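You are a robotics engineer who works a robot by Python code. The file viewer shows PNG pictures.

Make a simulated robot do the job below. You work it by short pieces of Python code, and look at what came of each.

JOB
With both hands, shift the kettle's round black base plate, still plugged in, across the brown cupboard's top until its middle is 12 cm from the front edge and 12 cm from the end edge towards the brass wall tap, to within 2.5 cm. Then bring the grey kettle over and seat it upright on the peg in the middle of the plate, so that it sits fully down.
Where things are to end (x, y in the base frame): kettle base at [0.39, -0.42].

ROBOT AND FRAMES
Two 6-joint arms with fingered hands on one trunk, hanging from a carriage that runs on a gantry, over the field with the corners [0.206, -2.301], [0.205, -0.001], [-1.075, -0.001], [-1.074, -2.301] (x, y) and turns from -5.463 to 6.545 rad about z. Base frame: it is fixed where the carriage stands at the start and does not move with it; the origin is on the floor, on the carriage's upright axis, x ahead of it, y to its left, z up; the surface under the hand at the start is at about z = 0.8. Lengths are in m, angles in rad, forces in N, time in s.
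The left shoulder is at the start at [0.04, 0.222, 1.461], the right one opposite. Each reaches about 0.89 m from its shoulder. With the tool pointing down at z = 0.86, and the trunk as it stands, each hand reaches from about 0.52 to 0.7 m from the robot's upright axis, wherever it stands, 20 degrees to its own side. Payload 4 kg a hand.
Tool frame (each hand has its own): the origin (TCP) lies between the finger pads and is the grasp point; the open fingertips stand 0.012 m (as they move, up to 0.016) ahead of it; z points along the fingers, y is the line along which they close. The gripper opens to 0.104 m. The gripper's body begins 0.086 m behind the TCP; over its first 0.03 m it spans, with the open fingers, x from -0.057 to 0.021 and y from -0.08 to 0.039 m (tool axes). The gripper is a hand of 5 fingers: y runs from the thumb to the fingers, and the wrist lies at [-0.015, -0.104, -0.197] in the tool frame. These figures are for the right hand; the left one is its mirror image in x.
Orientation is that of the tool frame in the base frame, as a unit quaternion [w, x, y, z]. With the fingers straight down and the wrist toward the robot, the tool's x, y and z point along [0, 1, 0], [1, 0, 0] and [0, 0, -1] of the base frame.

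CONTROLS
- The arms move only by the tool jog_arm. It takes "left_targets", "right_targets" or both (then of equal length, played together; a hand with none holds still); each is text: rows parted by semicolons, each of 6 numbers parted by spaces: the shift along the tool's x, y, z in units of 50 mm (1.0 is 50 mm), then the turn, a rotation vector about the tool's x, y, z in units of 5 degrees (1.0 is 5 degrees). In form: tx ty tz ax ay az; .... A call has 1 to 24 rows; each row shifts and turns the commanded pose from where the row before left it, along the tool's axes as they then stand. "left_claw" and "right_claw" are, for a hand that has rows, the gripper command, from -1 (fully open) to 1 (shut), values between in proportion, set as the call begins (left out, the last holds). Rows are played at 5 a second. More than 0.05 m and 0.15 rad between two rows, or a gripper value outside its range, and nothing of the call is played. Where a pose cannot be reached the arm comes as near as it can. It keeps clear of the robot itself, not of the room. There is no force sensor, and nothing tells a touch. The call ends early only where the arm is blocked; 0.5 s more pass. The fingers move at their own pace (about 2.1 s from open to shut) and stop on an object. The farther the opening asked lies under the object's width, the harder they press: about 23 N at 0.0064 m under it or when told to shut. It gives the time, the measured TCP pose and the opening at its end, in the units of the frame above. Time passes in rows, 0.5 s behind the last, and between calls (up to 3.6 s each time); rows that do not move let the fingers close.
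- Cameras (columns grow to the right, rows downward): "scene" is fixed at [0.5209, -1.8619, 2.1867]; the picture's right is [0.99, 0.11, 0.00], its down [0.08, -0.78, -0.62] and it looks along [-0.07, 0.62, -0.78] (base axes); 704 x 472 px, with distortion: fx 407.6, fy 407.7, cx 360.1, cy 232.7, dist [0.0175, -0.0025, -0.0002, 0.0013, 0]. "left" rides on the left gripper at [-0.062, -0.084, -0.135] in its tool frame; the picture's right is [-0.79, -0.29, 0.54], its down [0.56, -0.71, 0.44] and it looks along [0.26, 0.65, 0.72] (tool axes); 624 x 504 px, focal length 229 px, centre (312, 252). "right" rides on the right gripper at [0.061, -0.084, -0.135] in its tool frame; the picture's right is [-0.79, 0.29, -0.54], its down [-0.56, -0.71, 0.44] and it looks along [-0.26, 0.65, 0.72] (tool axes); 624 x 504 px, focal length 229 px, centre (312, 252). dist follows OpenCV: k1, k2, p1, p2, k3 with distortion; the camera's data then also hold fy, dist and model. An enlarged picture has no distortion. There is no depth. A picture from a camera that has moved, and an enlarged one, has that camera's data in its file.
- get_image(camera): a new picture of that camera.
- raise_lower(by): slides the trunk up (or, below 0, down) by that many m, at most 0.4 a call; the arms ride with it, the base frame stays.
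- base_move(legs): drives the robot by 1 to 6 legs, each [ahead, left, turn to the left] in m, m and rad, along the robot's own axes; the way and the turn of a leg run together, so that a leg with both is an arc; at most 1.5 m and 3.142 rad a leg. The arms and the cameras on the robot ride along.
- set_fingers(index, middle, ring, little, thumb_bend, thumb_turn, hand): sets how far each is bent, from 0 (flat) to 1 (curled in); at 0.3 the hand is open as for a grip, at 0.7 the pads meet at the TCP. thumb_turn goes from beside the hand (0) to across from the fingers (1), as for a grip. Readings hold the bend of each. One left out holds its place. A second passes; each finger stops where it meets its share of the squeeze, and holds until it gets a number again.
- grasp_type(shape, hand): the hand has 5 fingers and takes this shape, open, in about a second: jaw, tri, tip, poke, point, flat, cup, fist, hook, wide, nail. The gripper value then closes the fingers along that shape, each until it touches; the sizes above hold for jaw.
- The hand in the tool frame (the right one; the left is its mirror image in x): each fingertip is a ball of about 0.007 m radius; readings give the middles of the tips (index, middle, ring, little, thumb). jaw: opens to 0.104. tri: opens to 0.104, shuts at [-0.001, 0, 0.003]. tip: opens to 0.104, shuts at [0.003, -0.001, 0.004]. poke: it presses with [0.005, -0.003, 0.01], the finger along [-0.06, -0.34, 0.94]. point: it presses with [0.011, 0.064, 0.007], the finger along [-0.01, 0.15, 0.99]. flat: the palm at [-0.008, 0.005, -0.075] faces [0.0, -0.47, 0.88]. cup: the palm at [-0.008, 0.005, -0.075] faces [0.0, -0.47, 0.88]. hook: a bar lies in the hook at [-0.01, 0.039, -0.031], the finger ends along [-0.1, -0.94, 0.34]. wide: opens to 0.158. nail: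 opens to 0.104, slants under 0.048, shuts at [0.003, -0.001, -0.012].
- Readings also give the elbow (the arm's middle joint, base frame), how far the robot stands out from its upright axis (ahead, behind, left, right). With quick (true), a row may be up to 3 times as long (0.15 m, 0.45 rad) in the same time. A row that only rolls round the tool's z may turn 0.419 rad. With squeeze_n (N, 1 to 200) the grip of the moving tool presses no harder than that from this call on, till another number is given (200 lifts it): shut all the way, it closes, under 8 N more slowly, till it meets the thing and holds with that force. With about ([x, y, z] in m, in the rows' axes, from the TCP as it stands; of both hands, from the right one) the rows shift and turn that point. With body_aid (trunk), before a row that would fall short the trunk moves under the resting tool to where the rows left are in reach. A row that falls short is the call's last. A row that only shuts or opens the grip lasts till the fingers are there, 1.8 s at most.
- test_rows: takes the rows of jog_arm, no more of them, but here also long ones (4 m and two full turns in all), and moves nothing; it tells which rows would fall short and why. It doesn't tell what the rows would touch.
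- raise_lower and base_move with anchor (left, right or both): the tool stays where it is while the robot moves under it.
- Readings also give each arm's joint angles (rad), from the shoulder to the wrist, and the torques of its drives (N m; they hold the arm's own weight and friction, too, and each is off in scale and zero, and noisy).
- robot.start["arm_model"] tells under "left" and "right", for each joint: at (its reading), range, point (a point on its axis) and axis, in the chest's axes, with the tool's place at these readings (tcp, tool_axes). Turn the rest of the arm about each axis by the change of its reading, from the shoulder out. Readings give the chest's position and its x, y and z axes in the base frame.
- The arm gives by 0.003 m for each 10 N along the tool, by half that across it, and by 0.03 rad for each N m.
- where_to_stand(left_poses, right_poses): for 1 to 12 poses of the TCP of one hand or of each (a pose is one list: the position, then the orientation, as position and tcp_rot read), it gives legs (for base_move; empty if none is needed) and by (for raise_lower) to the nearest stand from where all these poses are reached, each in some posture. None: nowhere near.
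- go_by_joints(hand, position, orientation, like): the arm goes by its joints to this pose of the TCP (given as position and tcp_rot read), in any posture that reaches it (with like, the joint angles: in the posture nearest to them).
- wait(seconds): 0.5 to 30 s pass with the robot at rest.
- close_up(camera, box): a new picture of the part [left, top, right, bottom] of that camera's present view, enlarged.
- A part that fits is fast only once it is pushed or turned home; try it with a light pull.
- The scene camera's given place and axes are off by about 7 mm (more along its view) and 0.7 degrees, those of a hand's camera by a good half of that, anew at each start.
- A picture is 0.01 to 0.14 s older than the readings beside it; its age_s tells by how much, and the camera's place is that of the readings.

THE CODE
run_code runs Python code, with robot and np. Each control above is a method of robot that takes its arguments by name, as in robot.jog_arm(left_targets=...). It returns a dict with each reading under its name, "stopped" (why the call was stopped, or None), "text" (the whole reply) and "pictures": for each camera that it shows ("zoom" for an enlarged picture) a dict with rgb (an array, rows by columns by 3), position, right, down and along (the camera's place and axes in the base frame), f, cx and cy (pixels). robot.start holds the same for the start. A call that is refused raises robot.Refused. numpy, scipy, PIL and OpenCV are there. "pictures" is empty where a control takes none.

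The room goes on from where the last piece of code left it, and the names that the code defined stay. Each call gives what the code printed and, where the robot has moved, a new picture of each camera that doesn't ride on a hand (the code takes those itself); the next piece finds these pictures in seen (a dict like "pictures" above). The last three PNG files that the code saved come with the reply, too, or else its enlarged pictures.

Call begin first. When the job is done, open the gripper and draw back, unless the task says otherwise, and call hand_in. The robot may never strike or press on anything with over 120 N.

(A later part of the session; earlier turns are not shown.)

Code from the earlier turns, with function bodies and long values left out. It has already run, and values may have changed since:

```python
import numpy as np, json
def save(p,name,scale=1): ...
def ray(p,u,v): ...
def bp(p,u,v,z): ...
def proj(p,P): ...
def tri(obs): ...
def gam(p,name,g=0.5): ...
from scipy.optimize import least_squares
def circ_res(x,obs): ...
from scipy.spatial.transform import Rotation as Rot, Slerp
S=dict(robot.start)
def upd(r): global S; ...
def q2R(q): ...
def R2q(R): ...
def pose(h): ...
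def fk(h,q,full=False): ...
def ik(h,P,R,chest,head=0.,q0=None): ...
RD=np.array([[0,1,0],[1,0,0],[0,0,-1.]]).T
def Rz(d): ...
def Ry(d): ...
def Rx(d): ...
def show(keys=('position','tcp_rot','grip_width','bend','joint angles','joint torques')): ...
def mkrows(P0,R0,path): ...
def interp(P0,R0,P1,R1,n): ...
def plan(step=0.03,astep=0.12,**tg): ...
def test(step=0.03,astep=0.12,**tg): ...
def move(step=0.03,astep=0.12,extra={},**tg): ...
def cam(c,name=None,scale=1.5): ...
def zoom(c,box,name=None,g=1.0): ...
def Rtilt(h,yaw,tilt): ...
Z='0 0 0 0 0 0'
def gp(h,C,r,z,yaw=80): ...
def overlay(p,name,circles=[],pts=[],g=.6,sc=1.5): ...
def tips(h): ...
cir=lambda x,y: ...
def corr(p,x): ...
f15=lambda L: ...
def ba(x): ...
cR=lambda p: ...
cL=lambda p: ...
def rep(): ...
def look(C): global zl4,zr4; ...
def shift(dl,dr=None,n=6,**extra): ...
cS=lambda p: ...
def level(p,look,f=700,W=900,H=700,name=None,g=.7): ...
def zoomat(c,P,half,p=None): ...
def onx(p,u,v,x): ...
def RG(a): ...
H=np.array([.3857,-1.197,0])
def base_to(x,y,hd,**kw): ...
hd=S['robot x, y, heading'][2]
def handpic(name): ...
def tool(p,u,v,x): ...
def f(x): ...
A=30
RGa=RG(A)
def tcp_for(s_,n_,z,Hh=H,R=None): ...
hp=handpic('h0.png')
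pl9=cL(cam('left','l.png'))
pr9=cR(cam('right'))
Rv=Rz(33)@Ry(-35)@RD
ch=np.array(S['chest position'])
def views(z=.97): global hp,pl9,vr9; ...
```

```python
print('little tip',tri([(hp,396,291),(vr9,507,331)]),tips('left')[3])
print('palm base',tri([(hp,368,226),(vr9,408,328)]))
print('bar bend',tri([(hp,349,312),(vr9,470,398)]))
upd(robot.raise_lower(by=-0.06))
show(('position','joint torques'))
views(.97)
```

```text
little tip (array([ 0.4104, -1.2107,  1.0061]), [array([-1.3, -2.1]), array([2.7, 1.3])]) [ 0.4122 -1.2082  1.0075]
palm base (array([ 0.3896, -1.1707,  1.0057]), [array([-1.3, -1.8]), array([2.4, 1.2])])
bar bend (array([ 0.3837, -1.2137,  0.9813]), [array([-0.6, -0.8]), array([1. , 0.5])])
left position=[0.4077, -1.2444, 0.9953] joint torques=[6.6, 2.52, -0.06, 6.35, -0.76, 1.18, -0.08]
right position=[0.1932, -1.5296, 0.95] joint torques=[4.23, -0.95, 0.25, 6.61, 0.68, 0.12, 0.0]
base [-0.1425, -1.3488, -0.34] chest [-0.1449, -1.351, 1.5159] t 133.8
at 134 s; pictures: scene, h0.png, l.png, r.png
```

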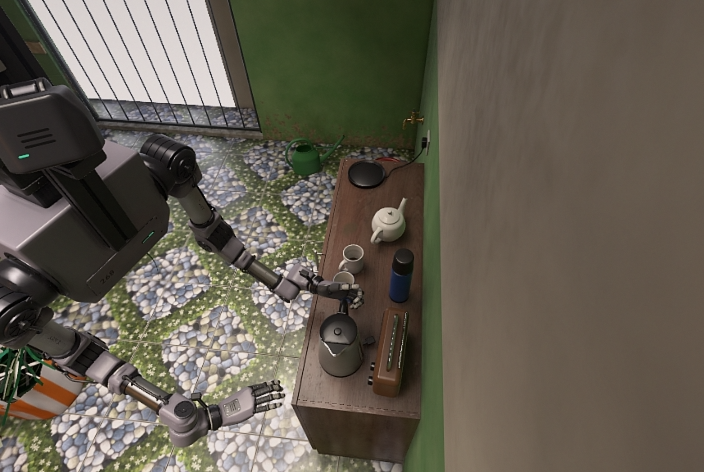

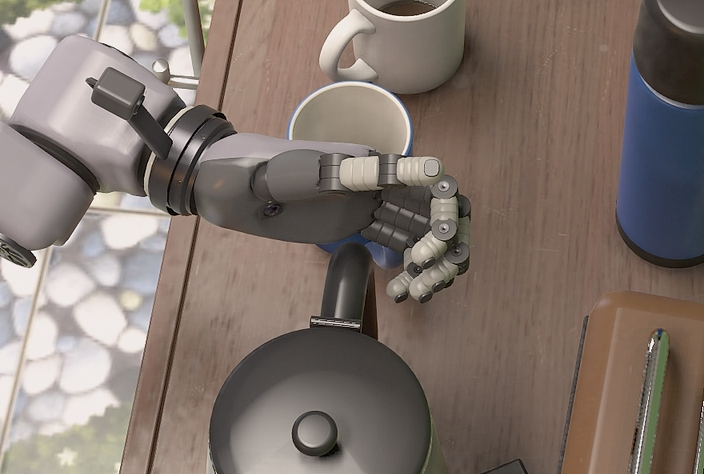

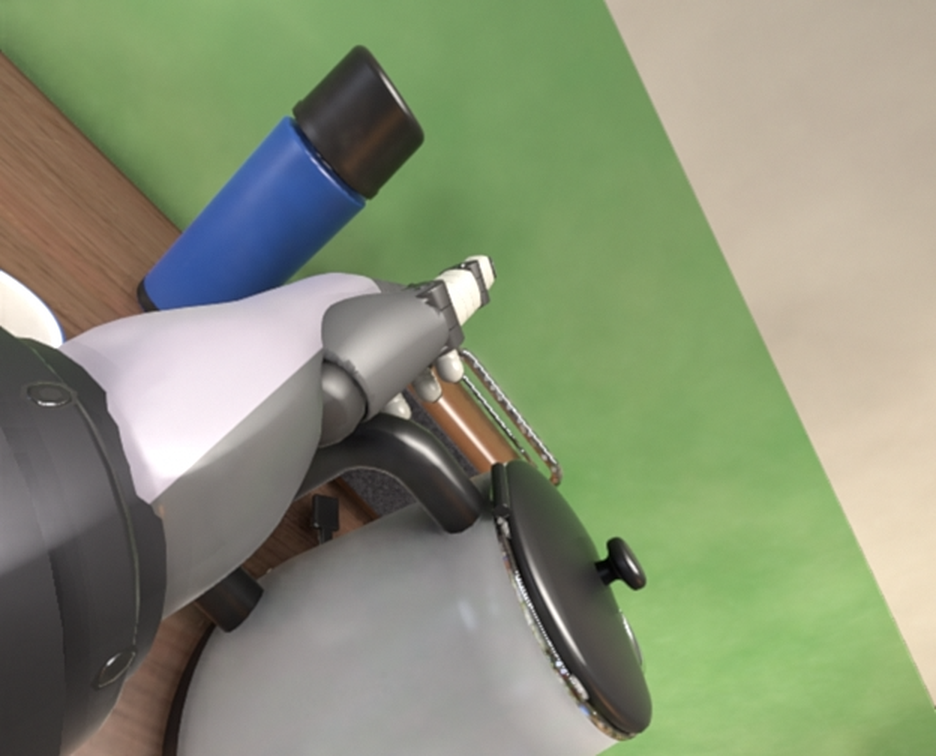

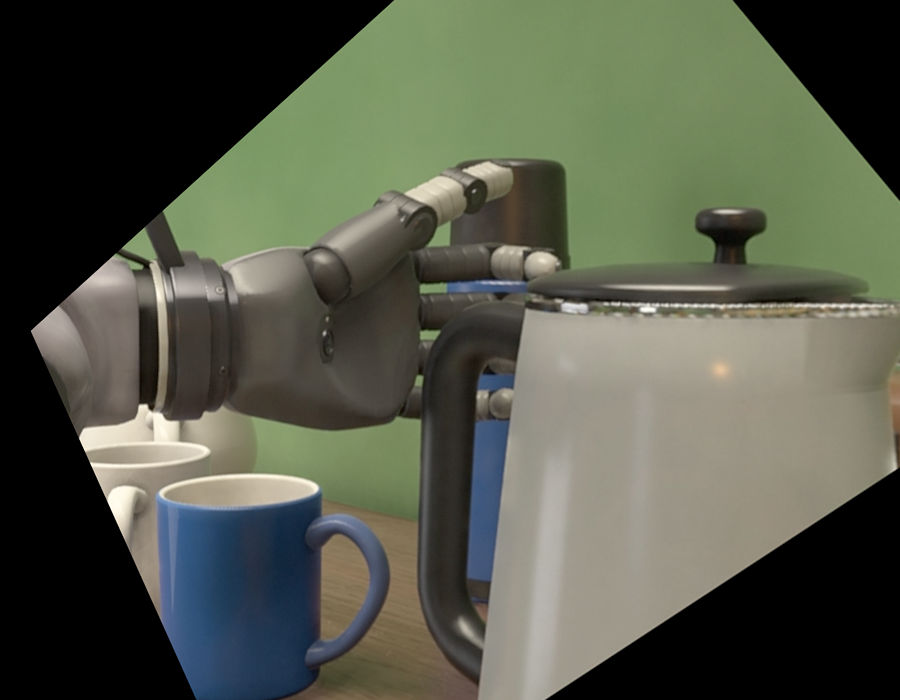

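```python
move(step=.003,left=(tcp_for(.011,.017,.995),RGa))
upd(robot.raise_lower(by=-0.03))
move(step=.005,left=(tcp_for(.011,.017,.941),RGa))
show(('position','joint angles','joint torques'))
views(.93)
```

```text
left [ 0.4094 -1.2479  0.9936] err [ 0.0021 -0.0001 -0.0014] [ 0.3  0.1 -0.3]
left [ 0.4069 -1.2482  0.9407] err [-0.0004 -0.0004 -0.0003] [ 0.2 -0.2  0.1]
left position=[0.4069, -1.2482, 0.9407] joint angles=[-0.051, 0.08, 0.0, 0.894, -0.082, 0.737, 1.709] joint torques=[6.08, 1.9, 0.11, 5.57, -0.85, 0.53, -0.1]
right position=[0.1951, -1.5278, 0.9191] joint angles=[-0.278, -0.065, 0.0, 1.724, 1.204, -0.927, -1.492] joint torques=[4.22, -1.32, 0.01, 6.4, 0.68, 0.02, -0.03]
base [-0.1425, -1.3488, -0.34] chest [-0.1438, -1.3505, 1.4883] t 136.9
at 137 s; pictures: scene, h0.png, l.png, r.png
```

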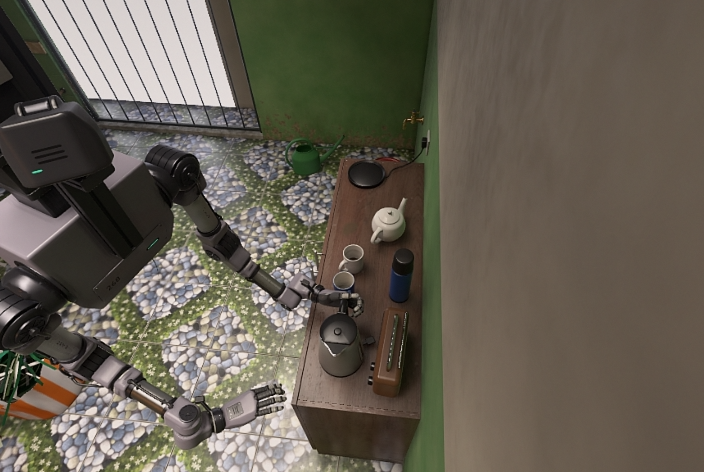

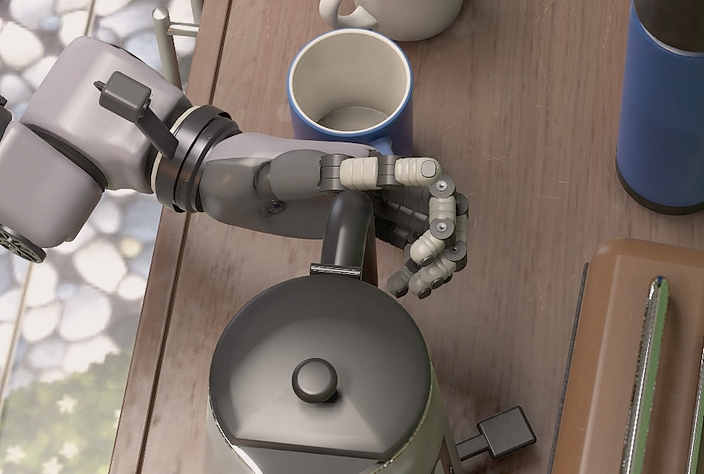

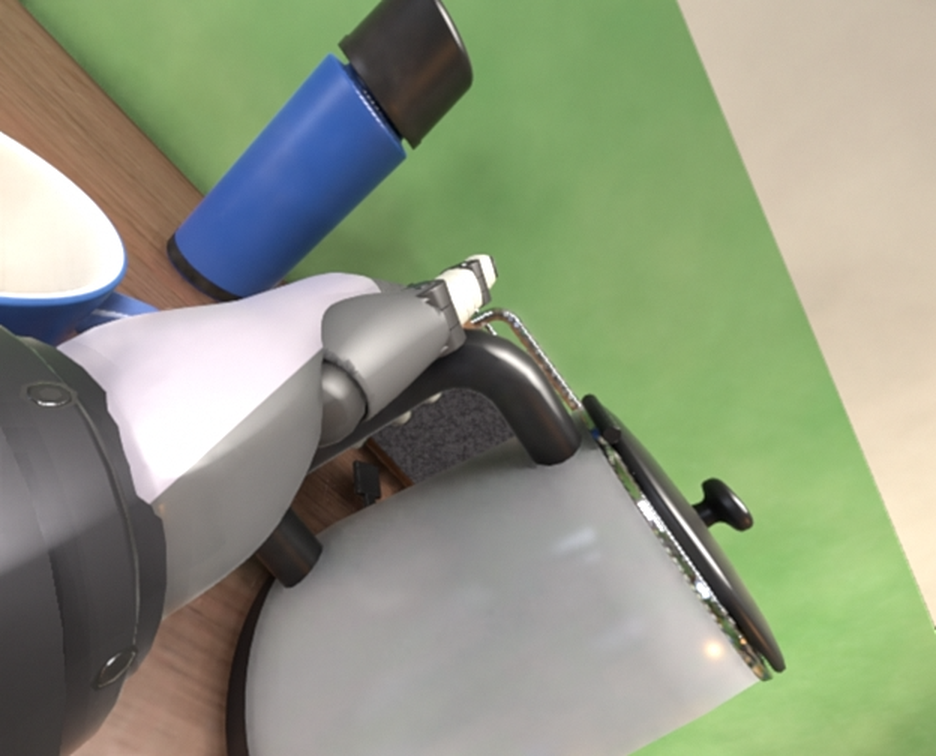

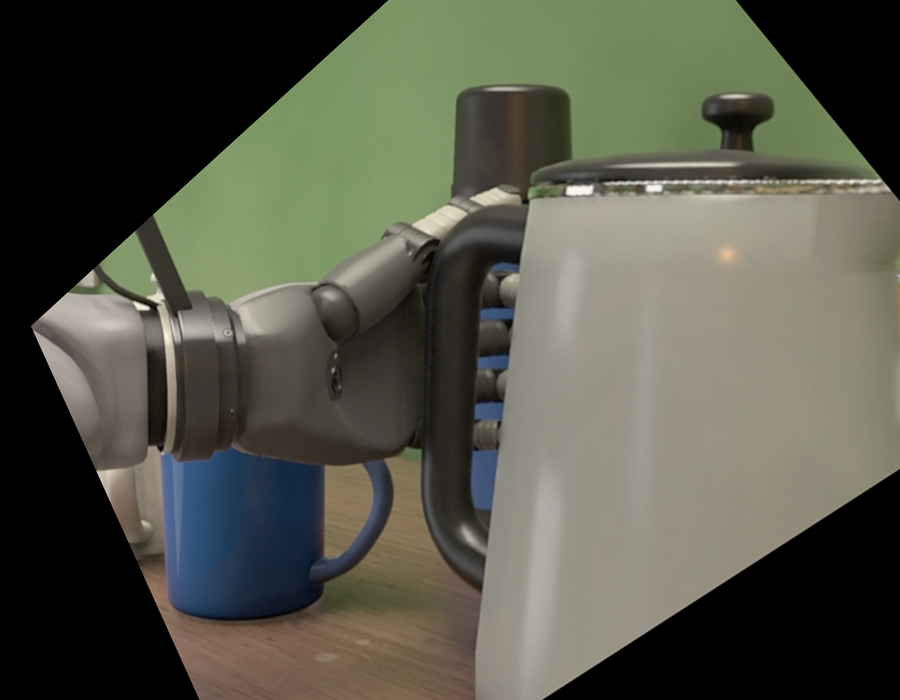

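```python
move(step=.003,left=(tcp_for(.024,.011,.940),RGa))
show(('position','joint torques'))
for c in(-.4,):
    upd(robot.jog_arm(left_targets=';'.join([Z]*6),left_claw=c,squeeze_n=200));print(S['left_bend'],S['left_fingertips'],S['left_grip_width'])
views(.93)
```

```text
left [ 0.3961 -1.2513  0.9404] err [0.0016 0.003  0.0004] [-0.1 -0.  -0.3]
left position=[0.3961, -1.2513, 0.9404] joint torques=[6.09, -1.12, 0.03, 5.28, -1.76, 0.96, -0.27]
right position=[0.1953, -1.5275, 0.9198] joint torques=[3.44, -1.32, 0.02, 6.94, 0.58, 0.02, -0.05]
base [-0.1425, -1.3488, -0.34] chest [-0.1435, -1.35, 1.4885] t 138.4
[0.77, 0.75, 0.76, 0.75, 0.74, 0.13] [[-0.0081, 0.0157, -0.0282], [0.0099, 0.0165, -0.0235], [0.0281, 0.0131, -0.0283], [0.0459, 0.0118, -0.0366], [-0.0516, 0.0478, -0.0424]] 0.0266
at 140 s; pictures: scene, h0.png, l.png, r.png
```

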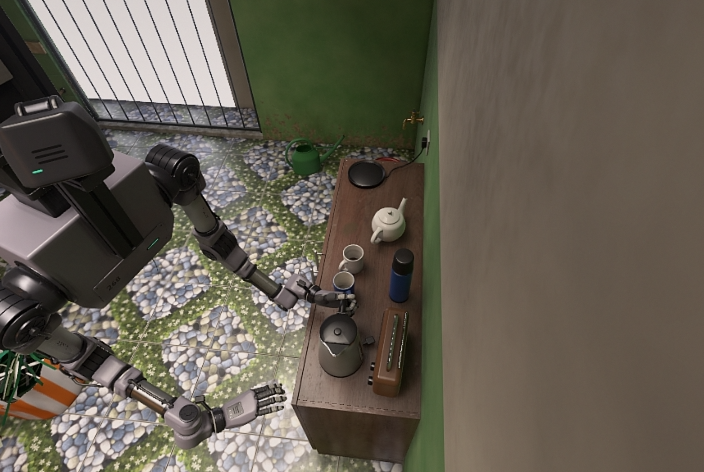

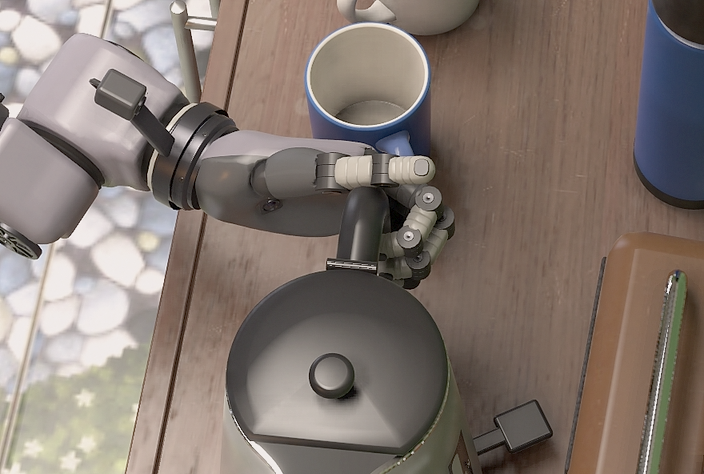

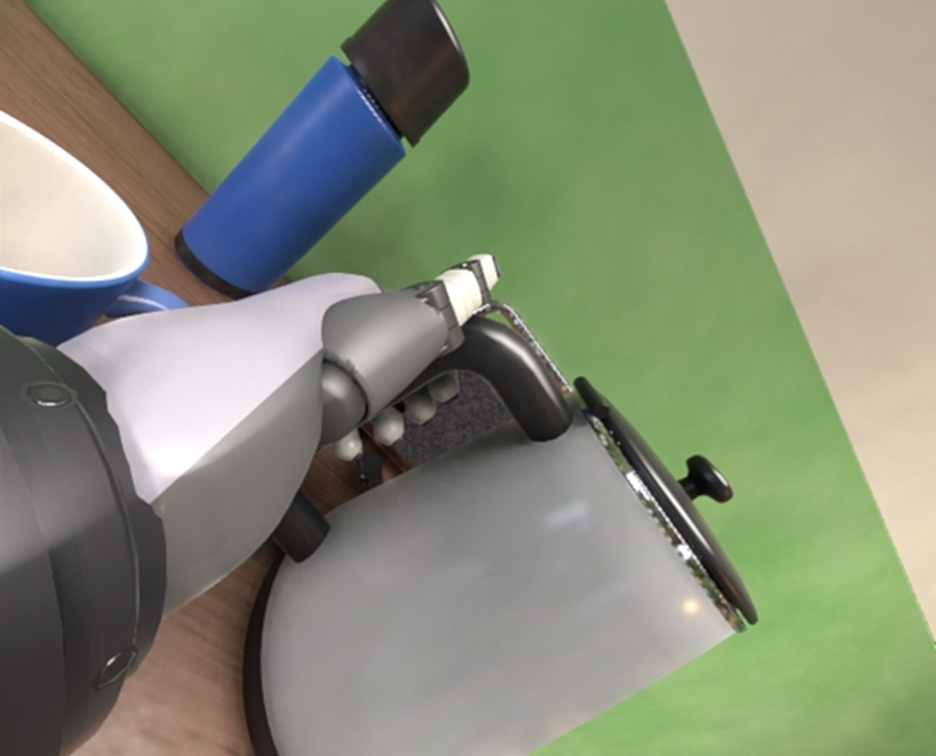

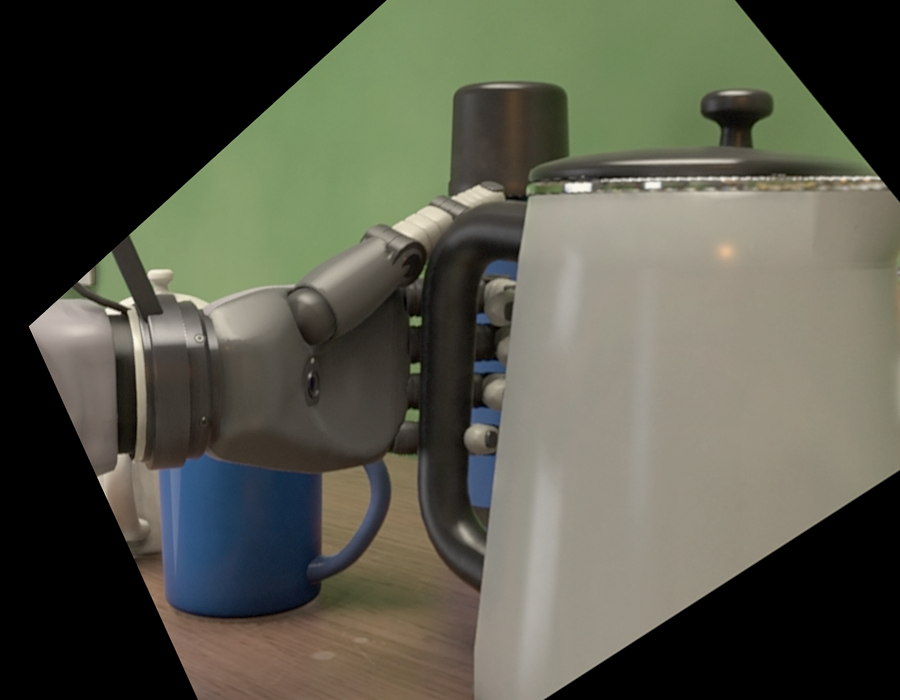

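```python
upd(robot.jog_arm(left_targets=';'.join([Z]*10),left_claw=1));print(S['left_bend'],S['left_fingertips'],S['left_grip_width'])
show(('position','tcp_rot','joint torques'))
views(.93)
```

```text
[0.87, 0.88, 0.86, 0.76, 0.74, 0.13] [[-0.0077, 0.0035, -0.0398], [0.01, 0.0033, -0.0406], [0.0268, 0.0031, -0.0427], [0.0462, 0.011, -0.0375], [-0.0516, 0.0478, -0.0424]] 0.0152
left position=[0.3951, -1.2523, 0.9407] tcp_rot=[0.614, 0.359, 0.609, -0.352] joint torques=[5.76, -0.16, 0.02, 5.28, -1.45, 1.04, 0.14]
right position=[0.1953, -1.5278, 0.9198] tcp_rot=[0.144, 0.453, 0.84, 0.262] joint torques=[4.04, -1.04, 0.24, 7.06, 0.59, 0.05, 0.0]
base [-0.1425, -1.3488, -0.34] chest [-0.1435, -1.3502, 1.4885] t 142.4
at 142 s; pictures: scene, h0.png, l.png, r.png
```

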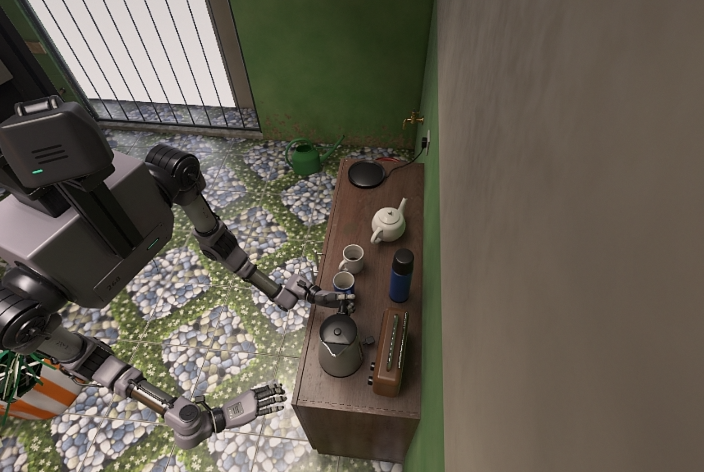

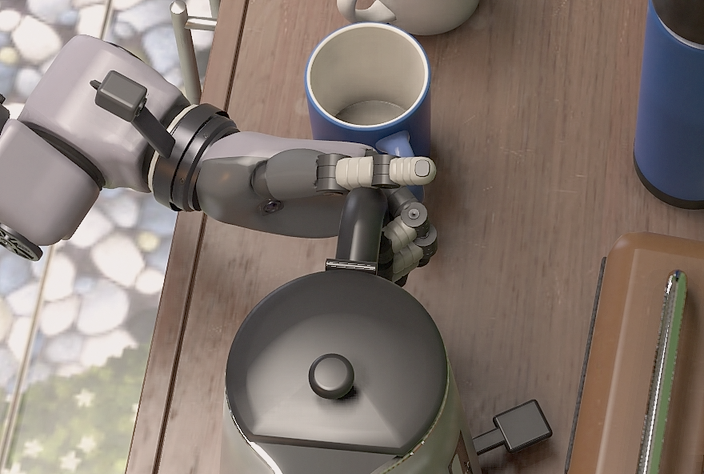

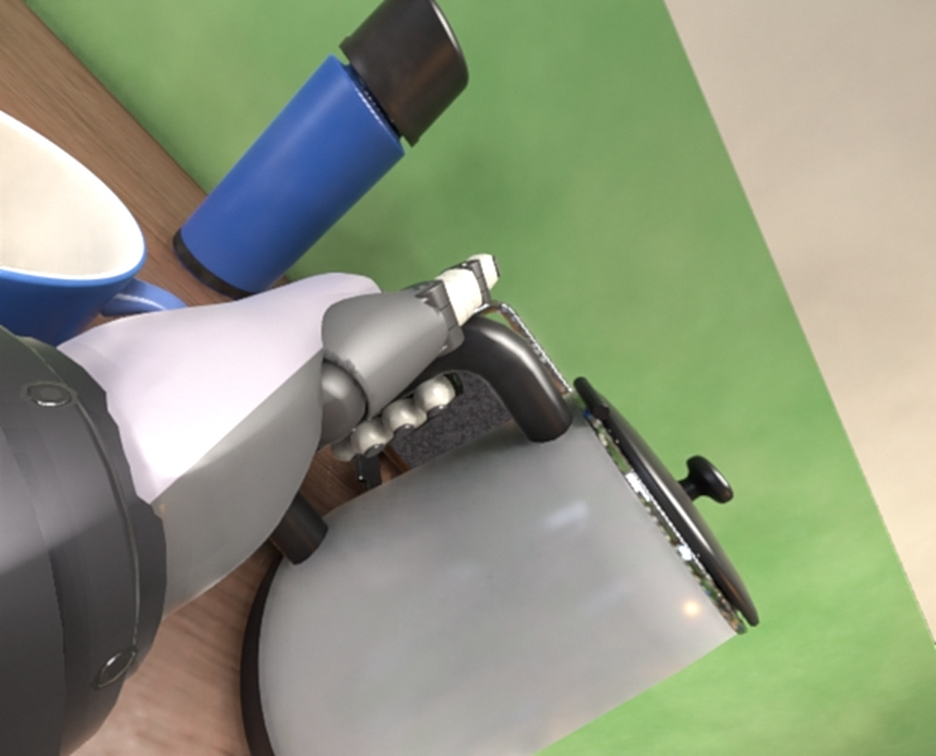

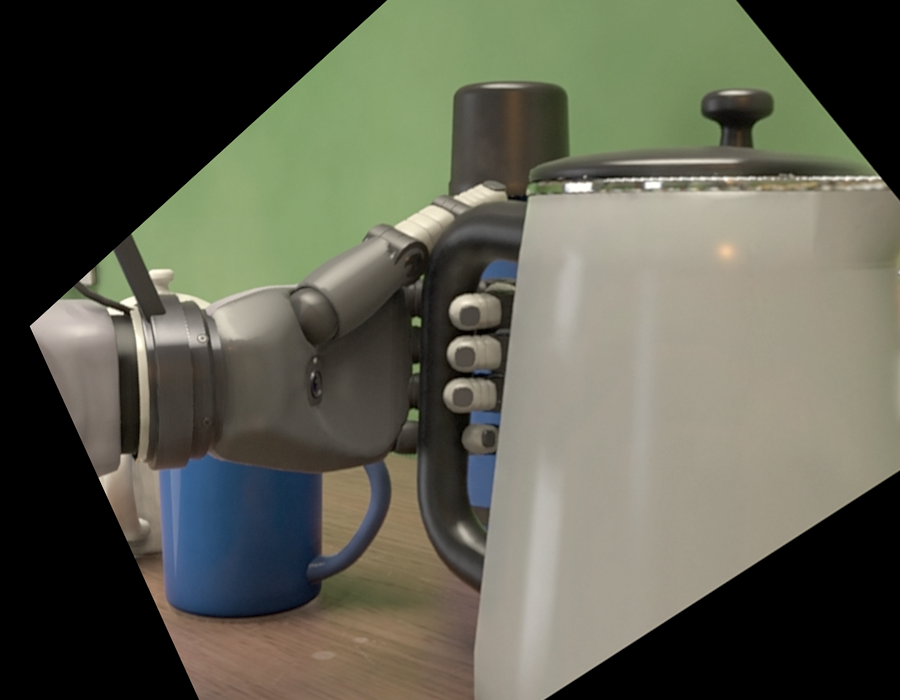

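```python
plref=pl9;Pref,Rref=pose('left');vref=vr9
shift([0,0,.02],False,n=8)
print(S['left_bend'],S['left_fingertips'],S['left_grip_width'])
show(('position','tcp_rot','joint torques'))
print(np.degrees(Rot.from_matrix(pose('left')[1]@Rref.T).as_rotvec()))
hp=handpic('h0.png');pl9=cL(cam('left','l.png'))
z_=zoomat('right',[.385,-1.28,.92],110);vr9=level(z_,[.385,-1.28,.92],850,name='r.png')
```

```text
[0.92, 0.95, 0.9, 0.77, 0.81, 0.13] [[-0.0064, -0.005, -0.0449], [0.0094, -0.0046, -0.0514], [0.0266, -0.0017, -0.0486], [0.0457, 0.0098, -0.0415], [-0.0404, 0.0523, -0.043]] 0.0094
left position=[0.3939, -1.2559, 0.9586] tcp_rot=[0.614, 0.354, 0.612, -0.35] joint torques=[10.1, 2.35, 0.04, 10.96, -0.65, 3.42, 0.77]
right position=[0.1933, -1.5304, 0.9201] tcp_rot=[0.144, 0.453, 0.84, 0.262] joint torques=[3.96, -1.08, -0.1, 6.68, 0.56, 0.03, 0.02]
base [-0.1425, -1.3488, -0.34] chest [-0.1448, -1.3511, 1.4888] t 144.7
[-0.0912  0.3305  0.6131]
at 145 s; pictures: scene, h0.png, l.png, r.png
```

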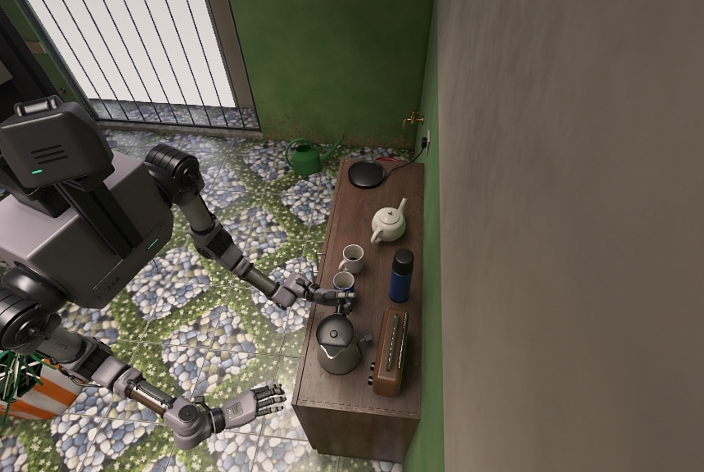

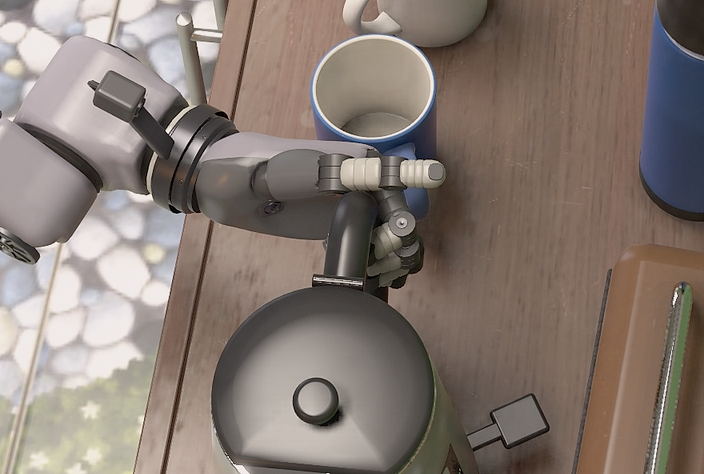

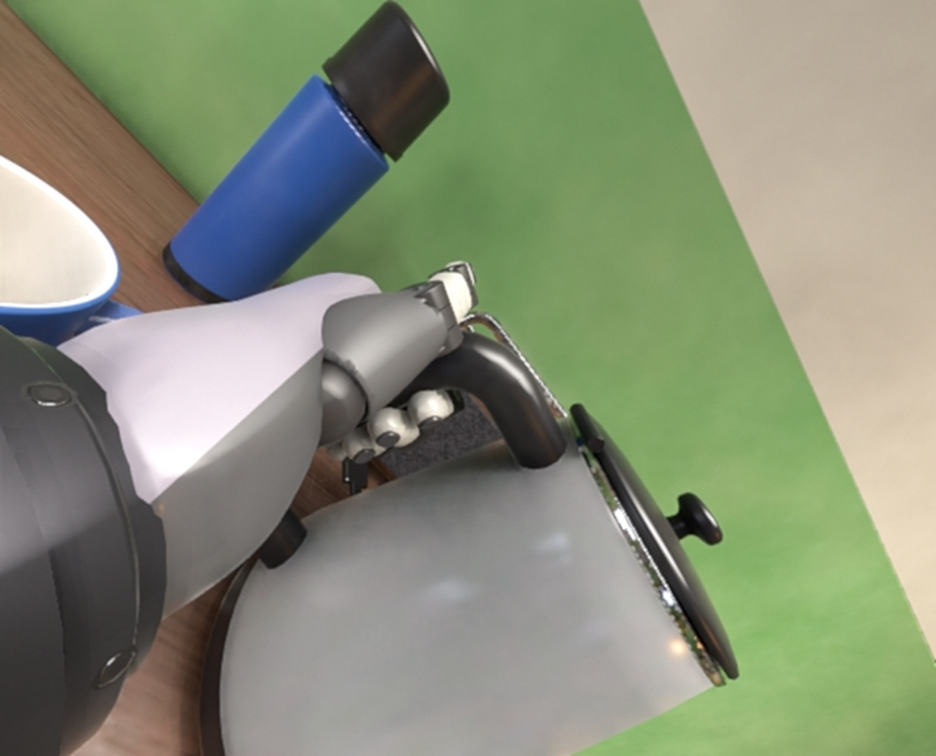

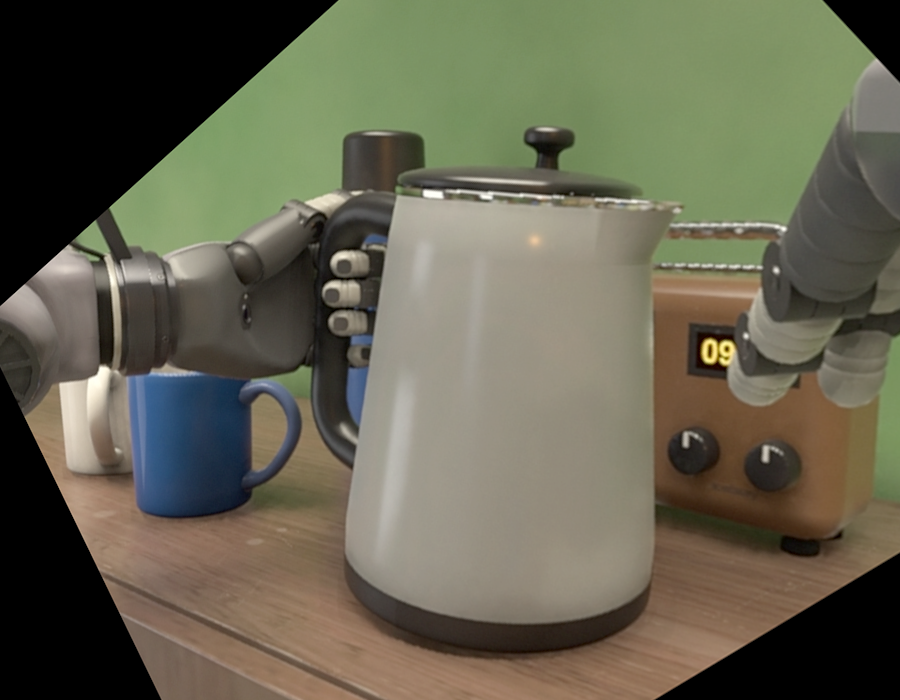

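```python
pl10=pl9
shift([0,0,.02],False,n=8)
print(S['left_bend'],S['left_fingertips'],S['left_grip_width'])
show(('position','tcp_rot','joint torques'))
pl11=cL(cam('left'))
upd(robot.wait(seconds=2));print(S['left_bend'])
hp=handpic('h0.png');pl9=cL(cam('left','l.png'))
z_=zoomat('right',[.385,-1.28,.93],110);vr9=level(z_,[.385,-1.28,.93],850,name='r.png')
def knob(p):
    g=p['rgb'].astype(float);sub=g[290:400,440:510];m=(sub[...,1]<75);m[:, :22]=False
    ys,xs=np.nonzero(m[:62]);return xs.mean()+440,ys.mean()+290
print(knob(pl10),knob(pl11),knob(pl9))
```

```text
[1.0, 1.0, 0.96, 0.79, 0.76, 0.14] [[-0.0058, -0.0141, -0.0566], [0.0095, -0.0125, -0.0633], [0.0256, -0.0095, -0.0576], [0.0456, 0.0098, -0.0454], [-0.0496, 0.048, -0.041]] 0.0052
left position=[0.395, -1.2547, 0.9815] tcp_rot=[0.614, 0.351, 0.61, -0.357] joint torques=[11.71, 2.65, -0.01, 12.05, -0.16, 3.52, 1.3]
right position=[0.1931, -1.5303, 0.9199] tcp_rot=[0.144, 0.453, 0.84, 0.262] joint torques=[4.18, -0.8, 0.12, 6.82, 0.61, 0.01, 0.01]
base [-0.1425, -1.3488, -0.34] chest [-0.1449, -1.3511, 1.4888] t 147.6
[1.0, 1.0, 0.97, 0.8, 0.76, 0.14]
code45:12: RuntimeWarning: Mean of empty slice.
  ys,xs=np.nonzero(m[:62]);return xs.mean()+440,ys.mean()+290
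numpy/_core/_methods.py:144: RuntimeWarning: invalid value encountered in scalar divide
  ret = ret.dtype.type(ret / rcount)
(np.float64(466.0914634146341), np.float64(343.5121951219512)) (np.float64(nan), np.float64(nan)) (np.float64(nan), np.float64(nan))
at 150 s; pictures: scene, h0.png, l.png, r.png
```

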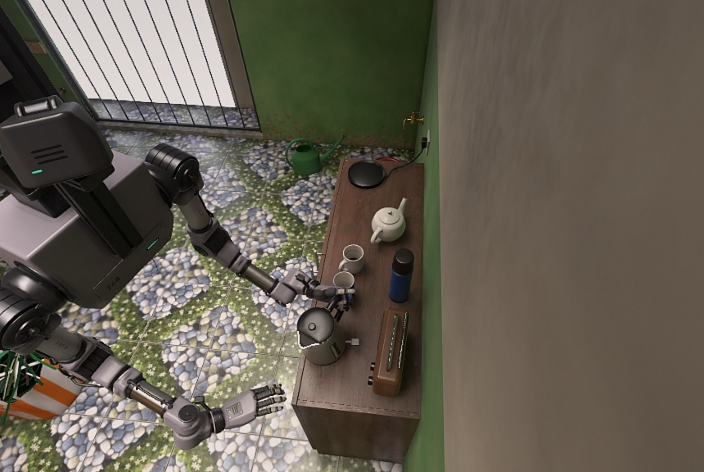

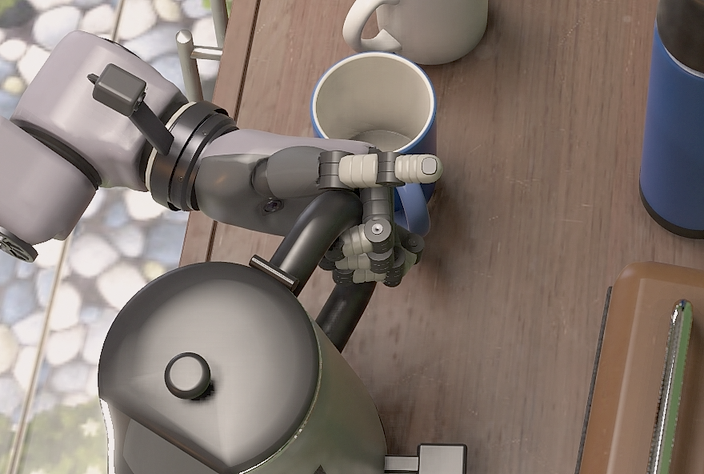

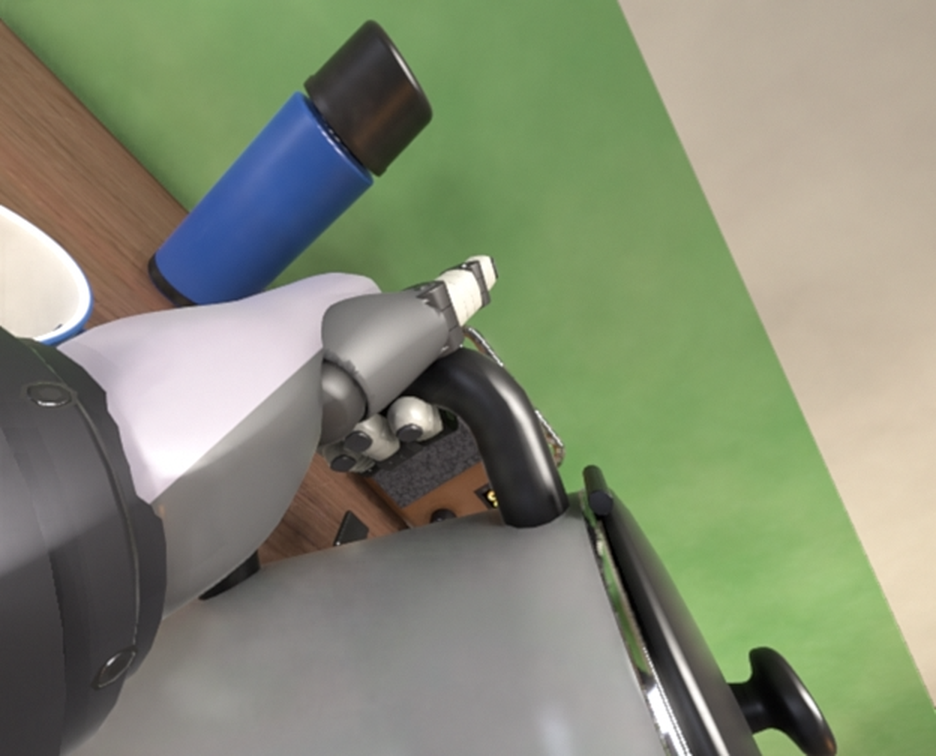

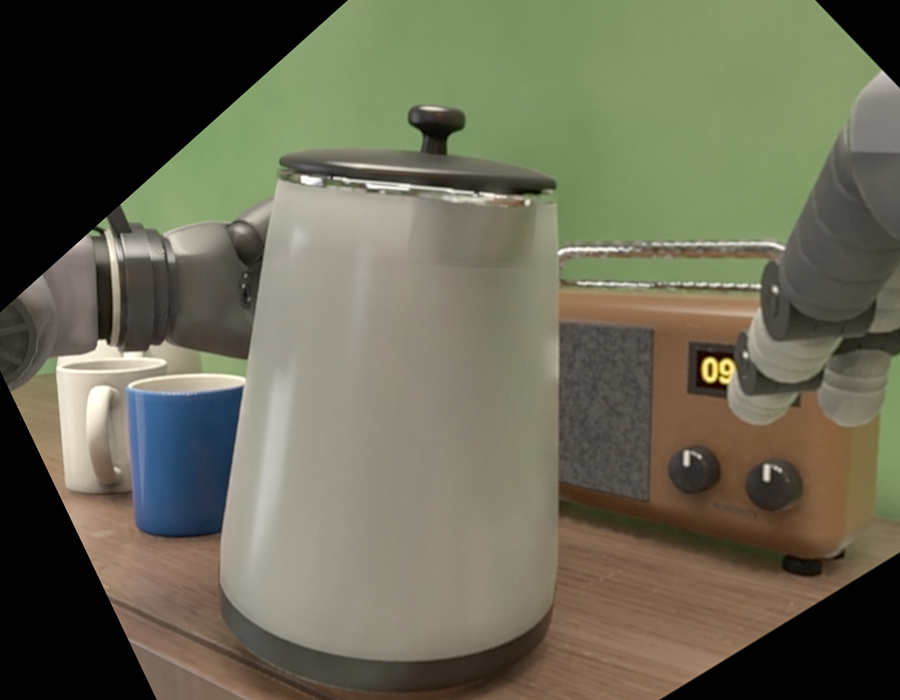

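```python
def knob(p):
    g=p['rgb'].astype(float);m=(g[425:504,500:570,1]<70)
    ys,xs=np.nonzero(m);return xs.mean()+500,ys.mean()+425,len(xs)
print(knob(pl11),knob(pl9))
KP=dict(knob=np.array([0,-.0126,.224]),hinge=np.array([0,.0635,.201]),sw=np.array([.097,.054,.024]))
def kr(z):return .0768-.103*(z-.022)
def fitk(pts,sil=[],rings=[],x0=None,verbose=True):
    def f(x):
        R=Rot.from_rotvec(x[3:]).as_matrix();out=[]
        for p,k,uv in pts:
            X=x[:3]+R@KP[k];o,d=ray(p,*uv);e=(X-o)-d*np.dot(X-o,d);out+=list(e)
        for p,L in sil:
            for u,v in L:
                o,d=ray(p,u,v);o=R.T@(o-x[:3]);d=R.T@d;t0=-np.dot(o[:2],d[:2])/np.dot(d[:2],d[:2]);t=t0+np.linspace(-.05,.05,400)[:,None];Q=o+t*d
                out.append(np.min(np.hypot(Q[:,0],Q[:,1])-kr(Q[:,2])))
        for p,zr,rr,L in rings:
            a=np.linspace(0,2*np.pi,1500);Q=x[:3]+np.c_[rr*np.cos(a),rr*np.sin(a),zr+0*a]@R.T
            for u,v in L:
                o,d=ray(p,u,v);E=Q-o;E=E-np.outer(E@d,d);out.append(np.sqrt(np.min((E**2).sum(1))))
        return np.array(out)
    s=least_squares(f,x0,diff_step=1e-4,x_scale=[.01]*3+[.05]*3)
    R=Rot.from_rotvec(s.x[3:]).as_matrix()
    if verbose:print('bottom centre',s.x[:3],'axis',R[:,2],'tilt',np.degrees(np.arccos(R[2,2])).round(1),'handle dir',np.degrees(np.arctan2(R[1,1],R[0,1])).round(1),'res',np.round(s.fun*1000,1))
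    return s.x[:3],R
hk=cS(zoom('scene',[280,275,400,385],'h0.png',.7))
```

```text
(np.float64(519.3428093645485), np.float64(462.4303232998885), 1794) (np.float64(521.8726084927672), np.float64(469.73448436770883), 2143)
at 150 s; pictures: h0.png
```

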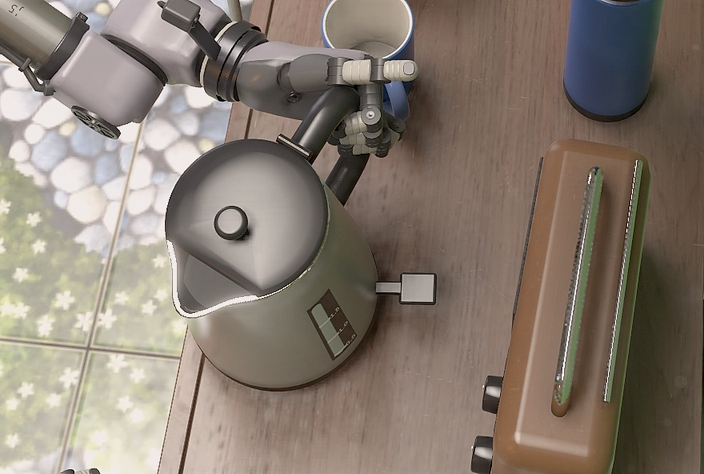

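```python
kb,kR=fitk([(vr9,'knob',(437,118)),(hk,'knob',(231,222)),(hk,'hinge',(295,147)),(hk,'sw',(419,289)),(pl9,'knob',(792/1.5,705/1.5)),(pl9,'hinge',(597/1.5,488/1.5))],
 sil=[(vr9,[(273,200),(255,310),(237,430),(222,560),(559,260),(560,380),(558,480),(554,590)])],x0=np.array([.33,-1.28,.83,.1,-.1,-.5]))
P,R=pose('left')
for z in(.075,.11,.15):print('bar in tool',R.T@(kb+kR@[0,.124,z]-P))
a0=pl9
for i in range(2):
    upd(robot.wait(seconds=1));a1=cam('left');print(S['left_bend'],knob(a1),S['t'])
save(a1,'l.png',1.5)
```

```text
bottom centre [ 0.3195 -1.2933  0.8149] axis [-0.0359 -0.1403  0.9895] tilt 8.3 handle dir 63.8 res [ 0.4 -0.4 -0.6  0.5  0.4  0.1  0.7  2.   0.9 -0.9 -0.3 -0.1 -1.8 -0.6
  0.3 -0.8 -0.8 -0.1  0.7  1.5  1.8  0.1  0.1  1.3  1.1  0. ]
bar in tool [ 0.0741  0.0099 -0.0653]
bar in tool [ 0.0395  0.0061 -0.0615]
bar in tool [-0.      0.0018 -0.0572]
[1.0, 1.0, 0.97, 0.8, 0.76, 0.14] (np.float64(521.427539720751), np.float64(469.5503129513722), 2077) 150.6
[1.0, 1.0, 0.97, 0.8, 0.76, 0.14] (np.float64(522.104080696928), np.float64(469.96790463090326), 2181) 151.6
at 152 s; pictures: scene, l.png
```

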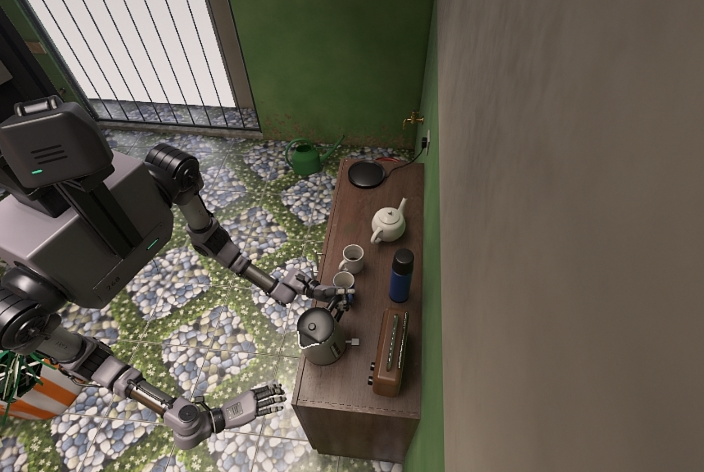

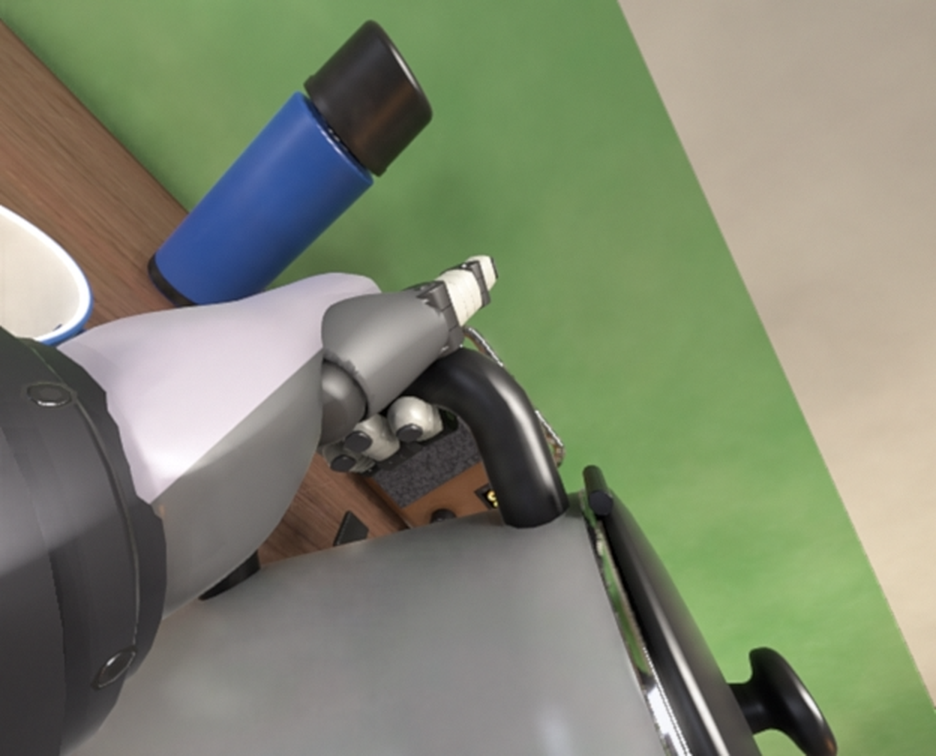

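```python
def hold(kb,kR):
    global KT
    P,R=pose('left');KT=(R.T@(kb-P),R.T@kR)
def kpose():
    P,R=pose('left');return P+R@KT[0],R@KT[1]
def hand_for(b,yaw=0.):
    kb,kR=kpose();ax=np.cross(kR[:,2],[0,0,1.]);n=np.linalg.norm(ax)
    Rl=Rz(yaw)@Rot.from_rotvec(ax/max(n,1e-9)*np.arcsin(n)).as_matrix()
    Rn=Rl@pose('left')[1];return np.array(b)-Rn@KT[0],Rn
hold(kb,kR)
Pn,Rn=hand_for([.34,-1.315,.85]);print(Pn)
print(ik('left',Pn,Rn,S['chest position'],hd))
test(step=.004,astep=.012,left=(Pn,Rn))
move(step=.004,astep=.012,left=(Pn,Rn))
upd(robot.wait(seconds=1))
print(S['left_bend'],S['left_joint torques'],kpose())
def kviews():
    global hk,pl9,vr9
    kb,kR=kpose();c=kb+kR@[0,0,.11]
    u,v=proj(cS(cam('scene')),c);hk=cS(zoom('scene',[u-66,v-48,u+66,v+40],'h0.png',.7))
    pl9=cL(cam('left','l.png'));print(knob(pl9))
    z_=zoomat('right',c,135);vr9=level(z_,c,700,name='r.png')
kviews()
```

```text
[ 0.4217 -1.2536  1.0065]
(array([-0.1345,  0.0875,  0.    ,  1.2051, -0.0931,  0.529 ,  1.8912]), np.float64(7.171395161304637e-11), np.float64(0.4889155547544704))
every row is in reach
left fingertips at the last pose, as now bent (base frame): [[0.379, -1.211, 1.007], [0.378, -1.206, 0.99], [0.383, -1.212, 0.974], [0.403, -1.216, 0.954], [0.444, -1.188, 1.045]]
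left [ 0.421  -1.2532  1.0041] err [-0.0007  0.0004 -0.0024] [ 0.3 -0.1  0.1]
[1.0, 1.0, 0.97, 0.8, 0.76, 0.14] [12.42, 2.55, 0.05, 12.74, -0.13, 3.28, 1.45] (array([ 0.3397, -1.3142,  0.8472]), array([[ 0.899 ,  0.438 , -0.0017],
       [-0.438 ,  0.899 , -0.0053],
       [-0.0008,  0.0055,  1.    ]]))
(np.float64(521.2833876221498), np.float64(475.02791996277335), 2149)
at 156 s; pictures: scene, h0.png, l.png, r.png
```

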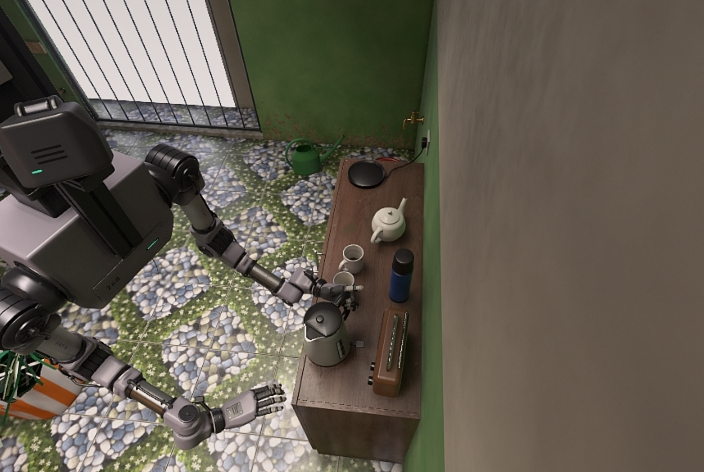

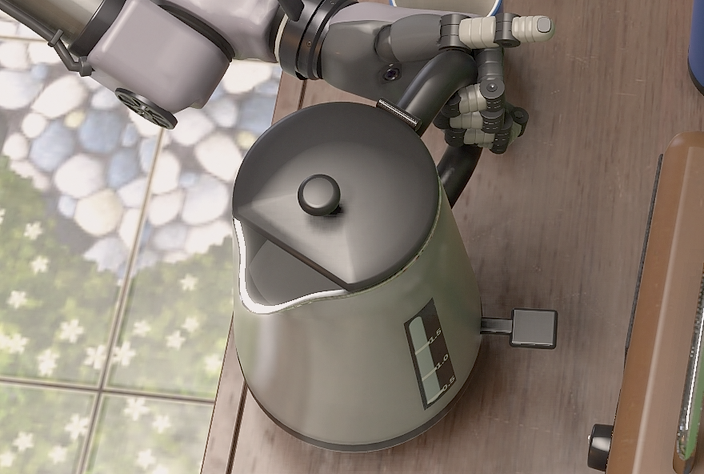

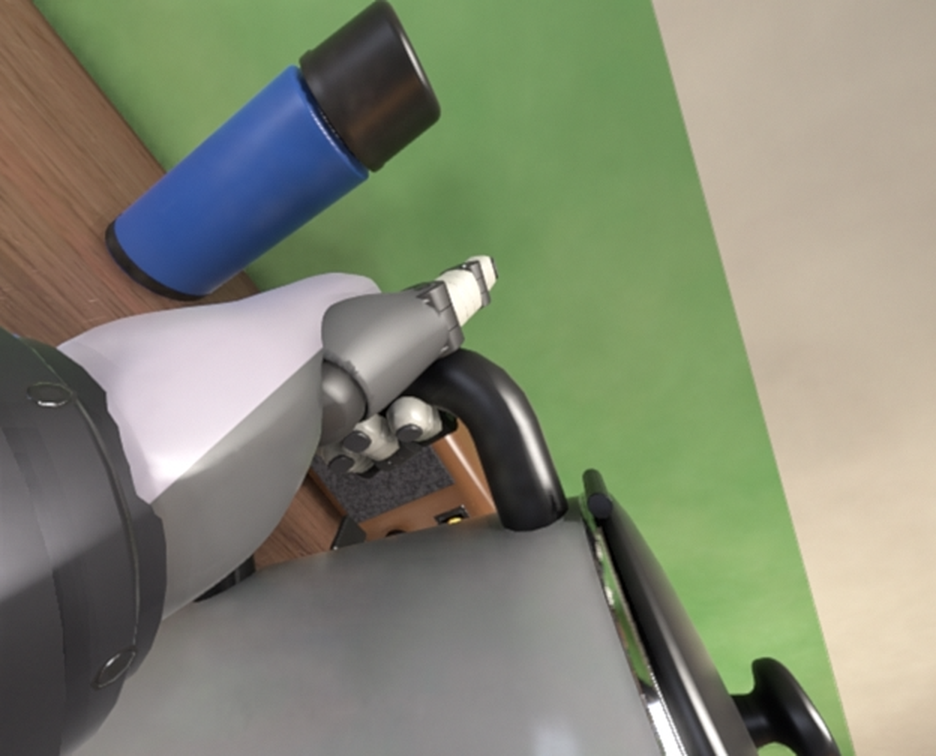

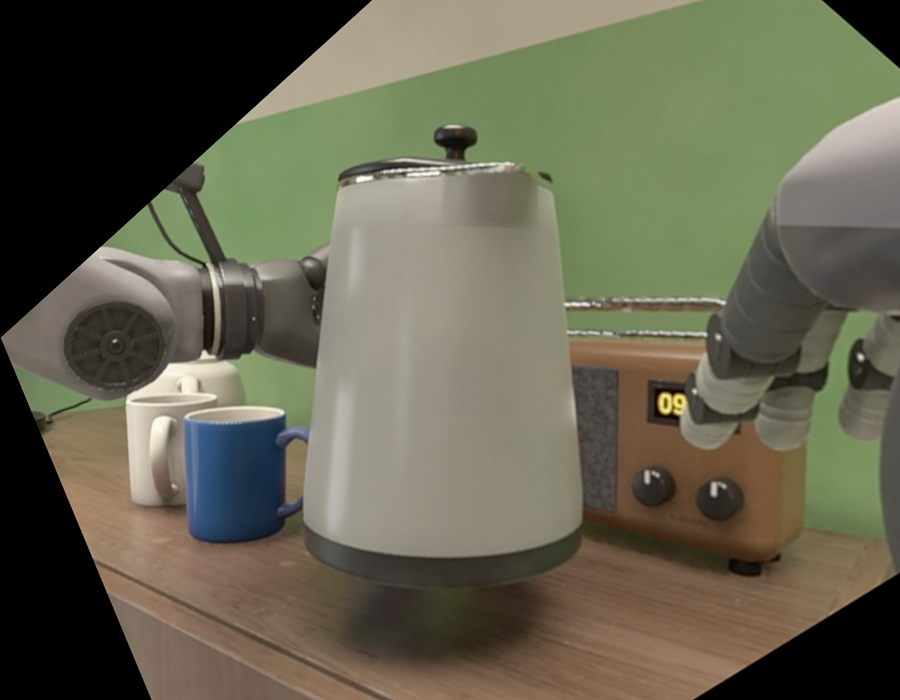

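```python
upd(robot.raise_lower(by=0.12))
print(kpose()[0],S['left_bend'],knob(cam('left')))
def base_by(dx,dy,**kw):
    bx,by,bh=S['robot x, y, heading'];return base_to(bx+dx,by+dy,bh,**kw)
base_by(0,.15)
print(kpose()[0],S['left_bend'],S['t'])
kviews()
```

```text
[ 0.3399 -1.3142  0.9663] [1.0, 1.0, 0.97, 0.8, 0.76, 0.14] (np.float64(521.1890995260663), np.float64(476.3682464454976), 2110)
[-0.146, -1.1994, -0.346]
[ 0.3414 -1.1642  0.9671] [1.0, 1.0, 0.98, 0.8, 0.76, 0.14] 159.2
(np.float64(521.5223744292238), np.float64(477.42739726027395), 2190)
at 159 s; pictures: scene, h0.png, l.png, r.png
```

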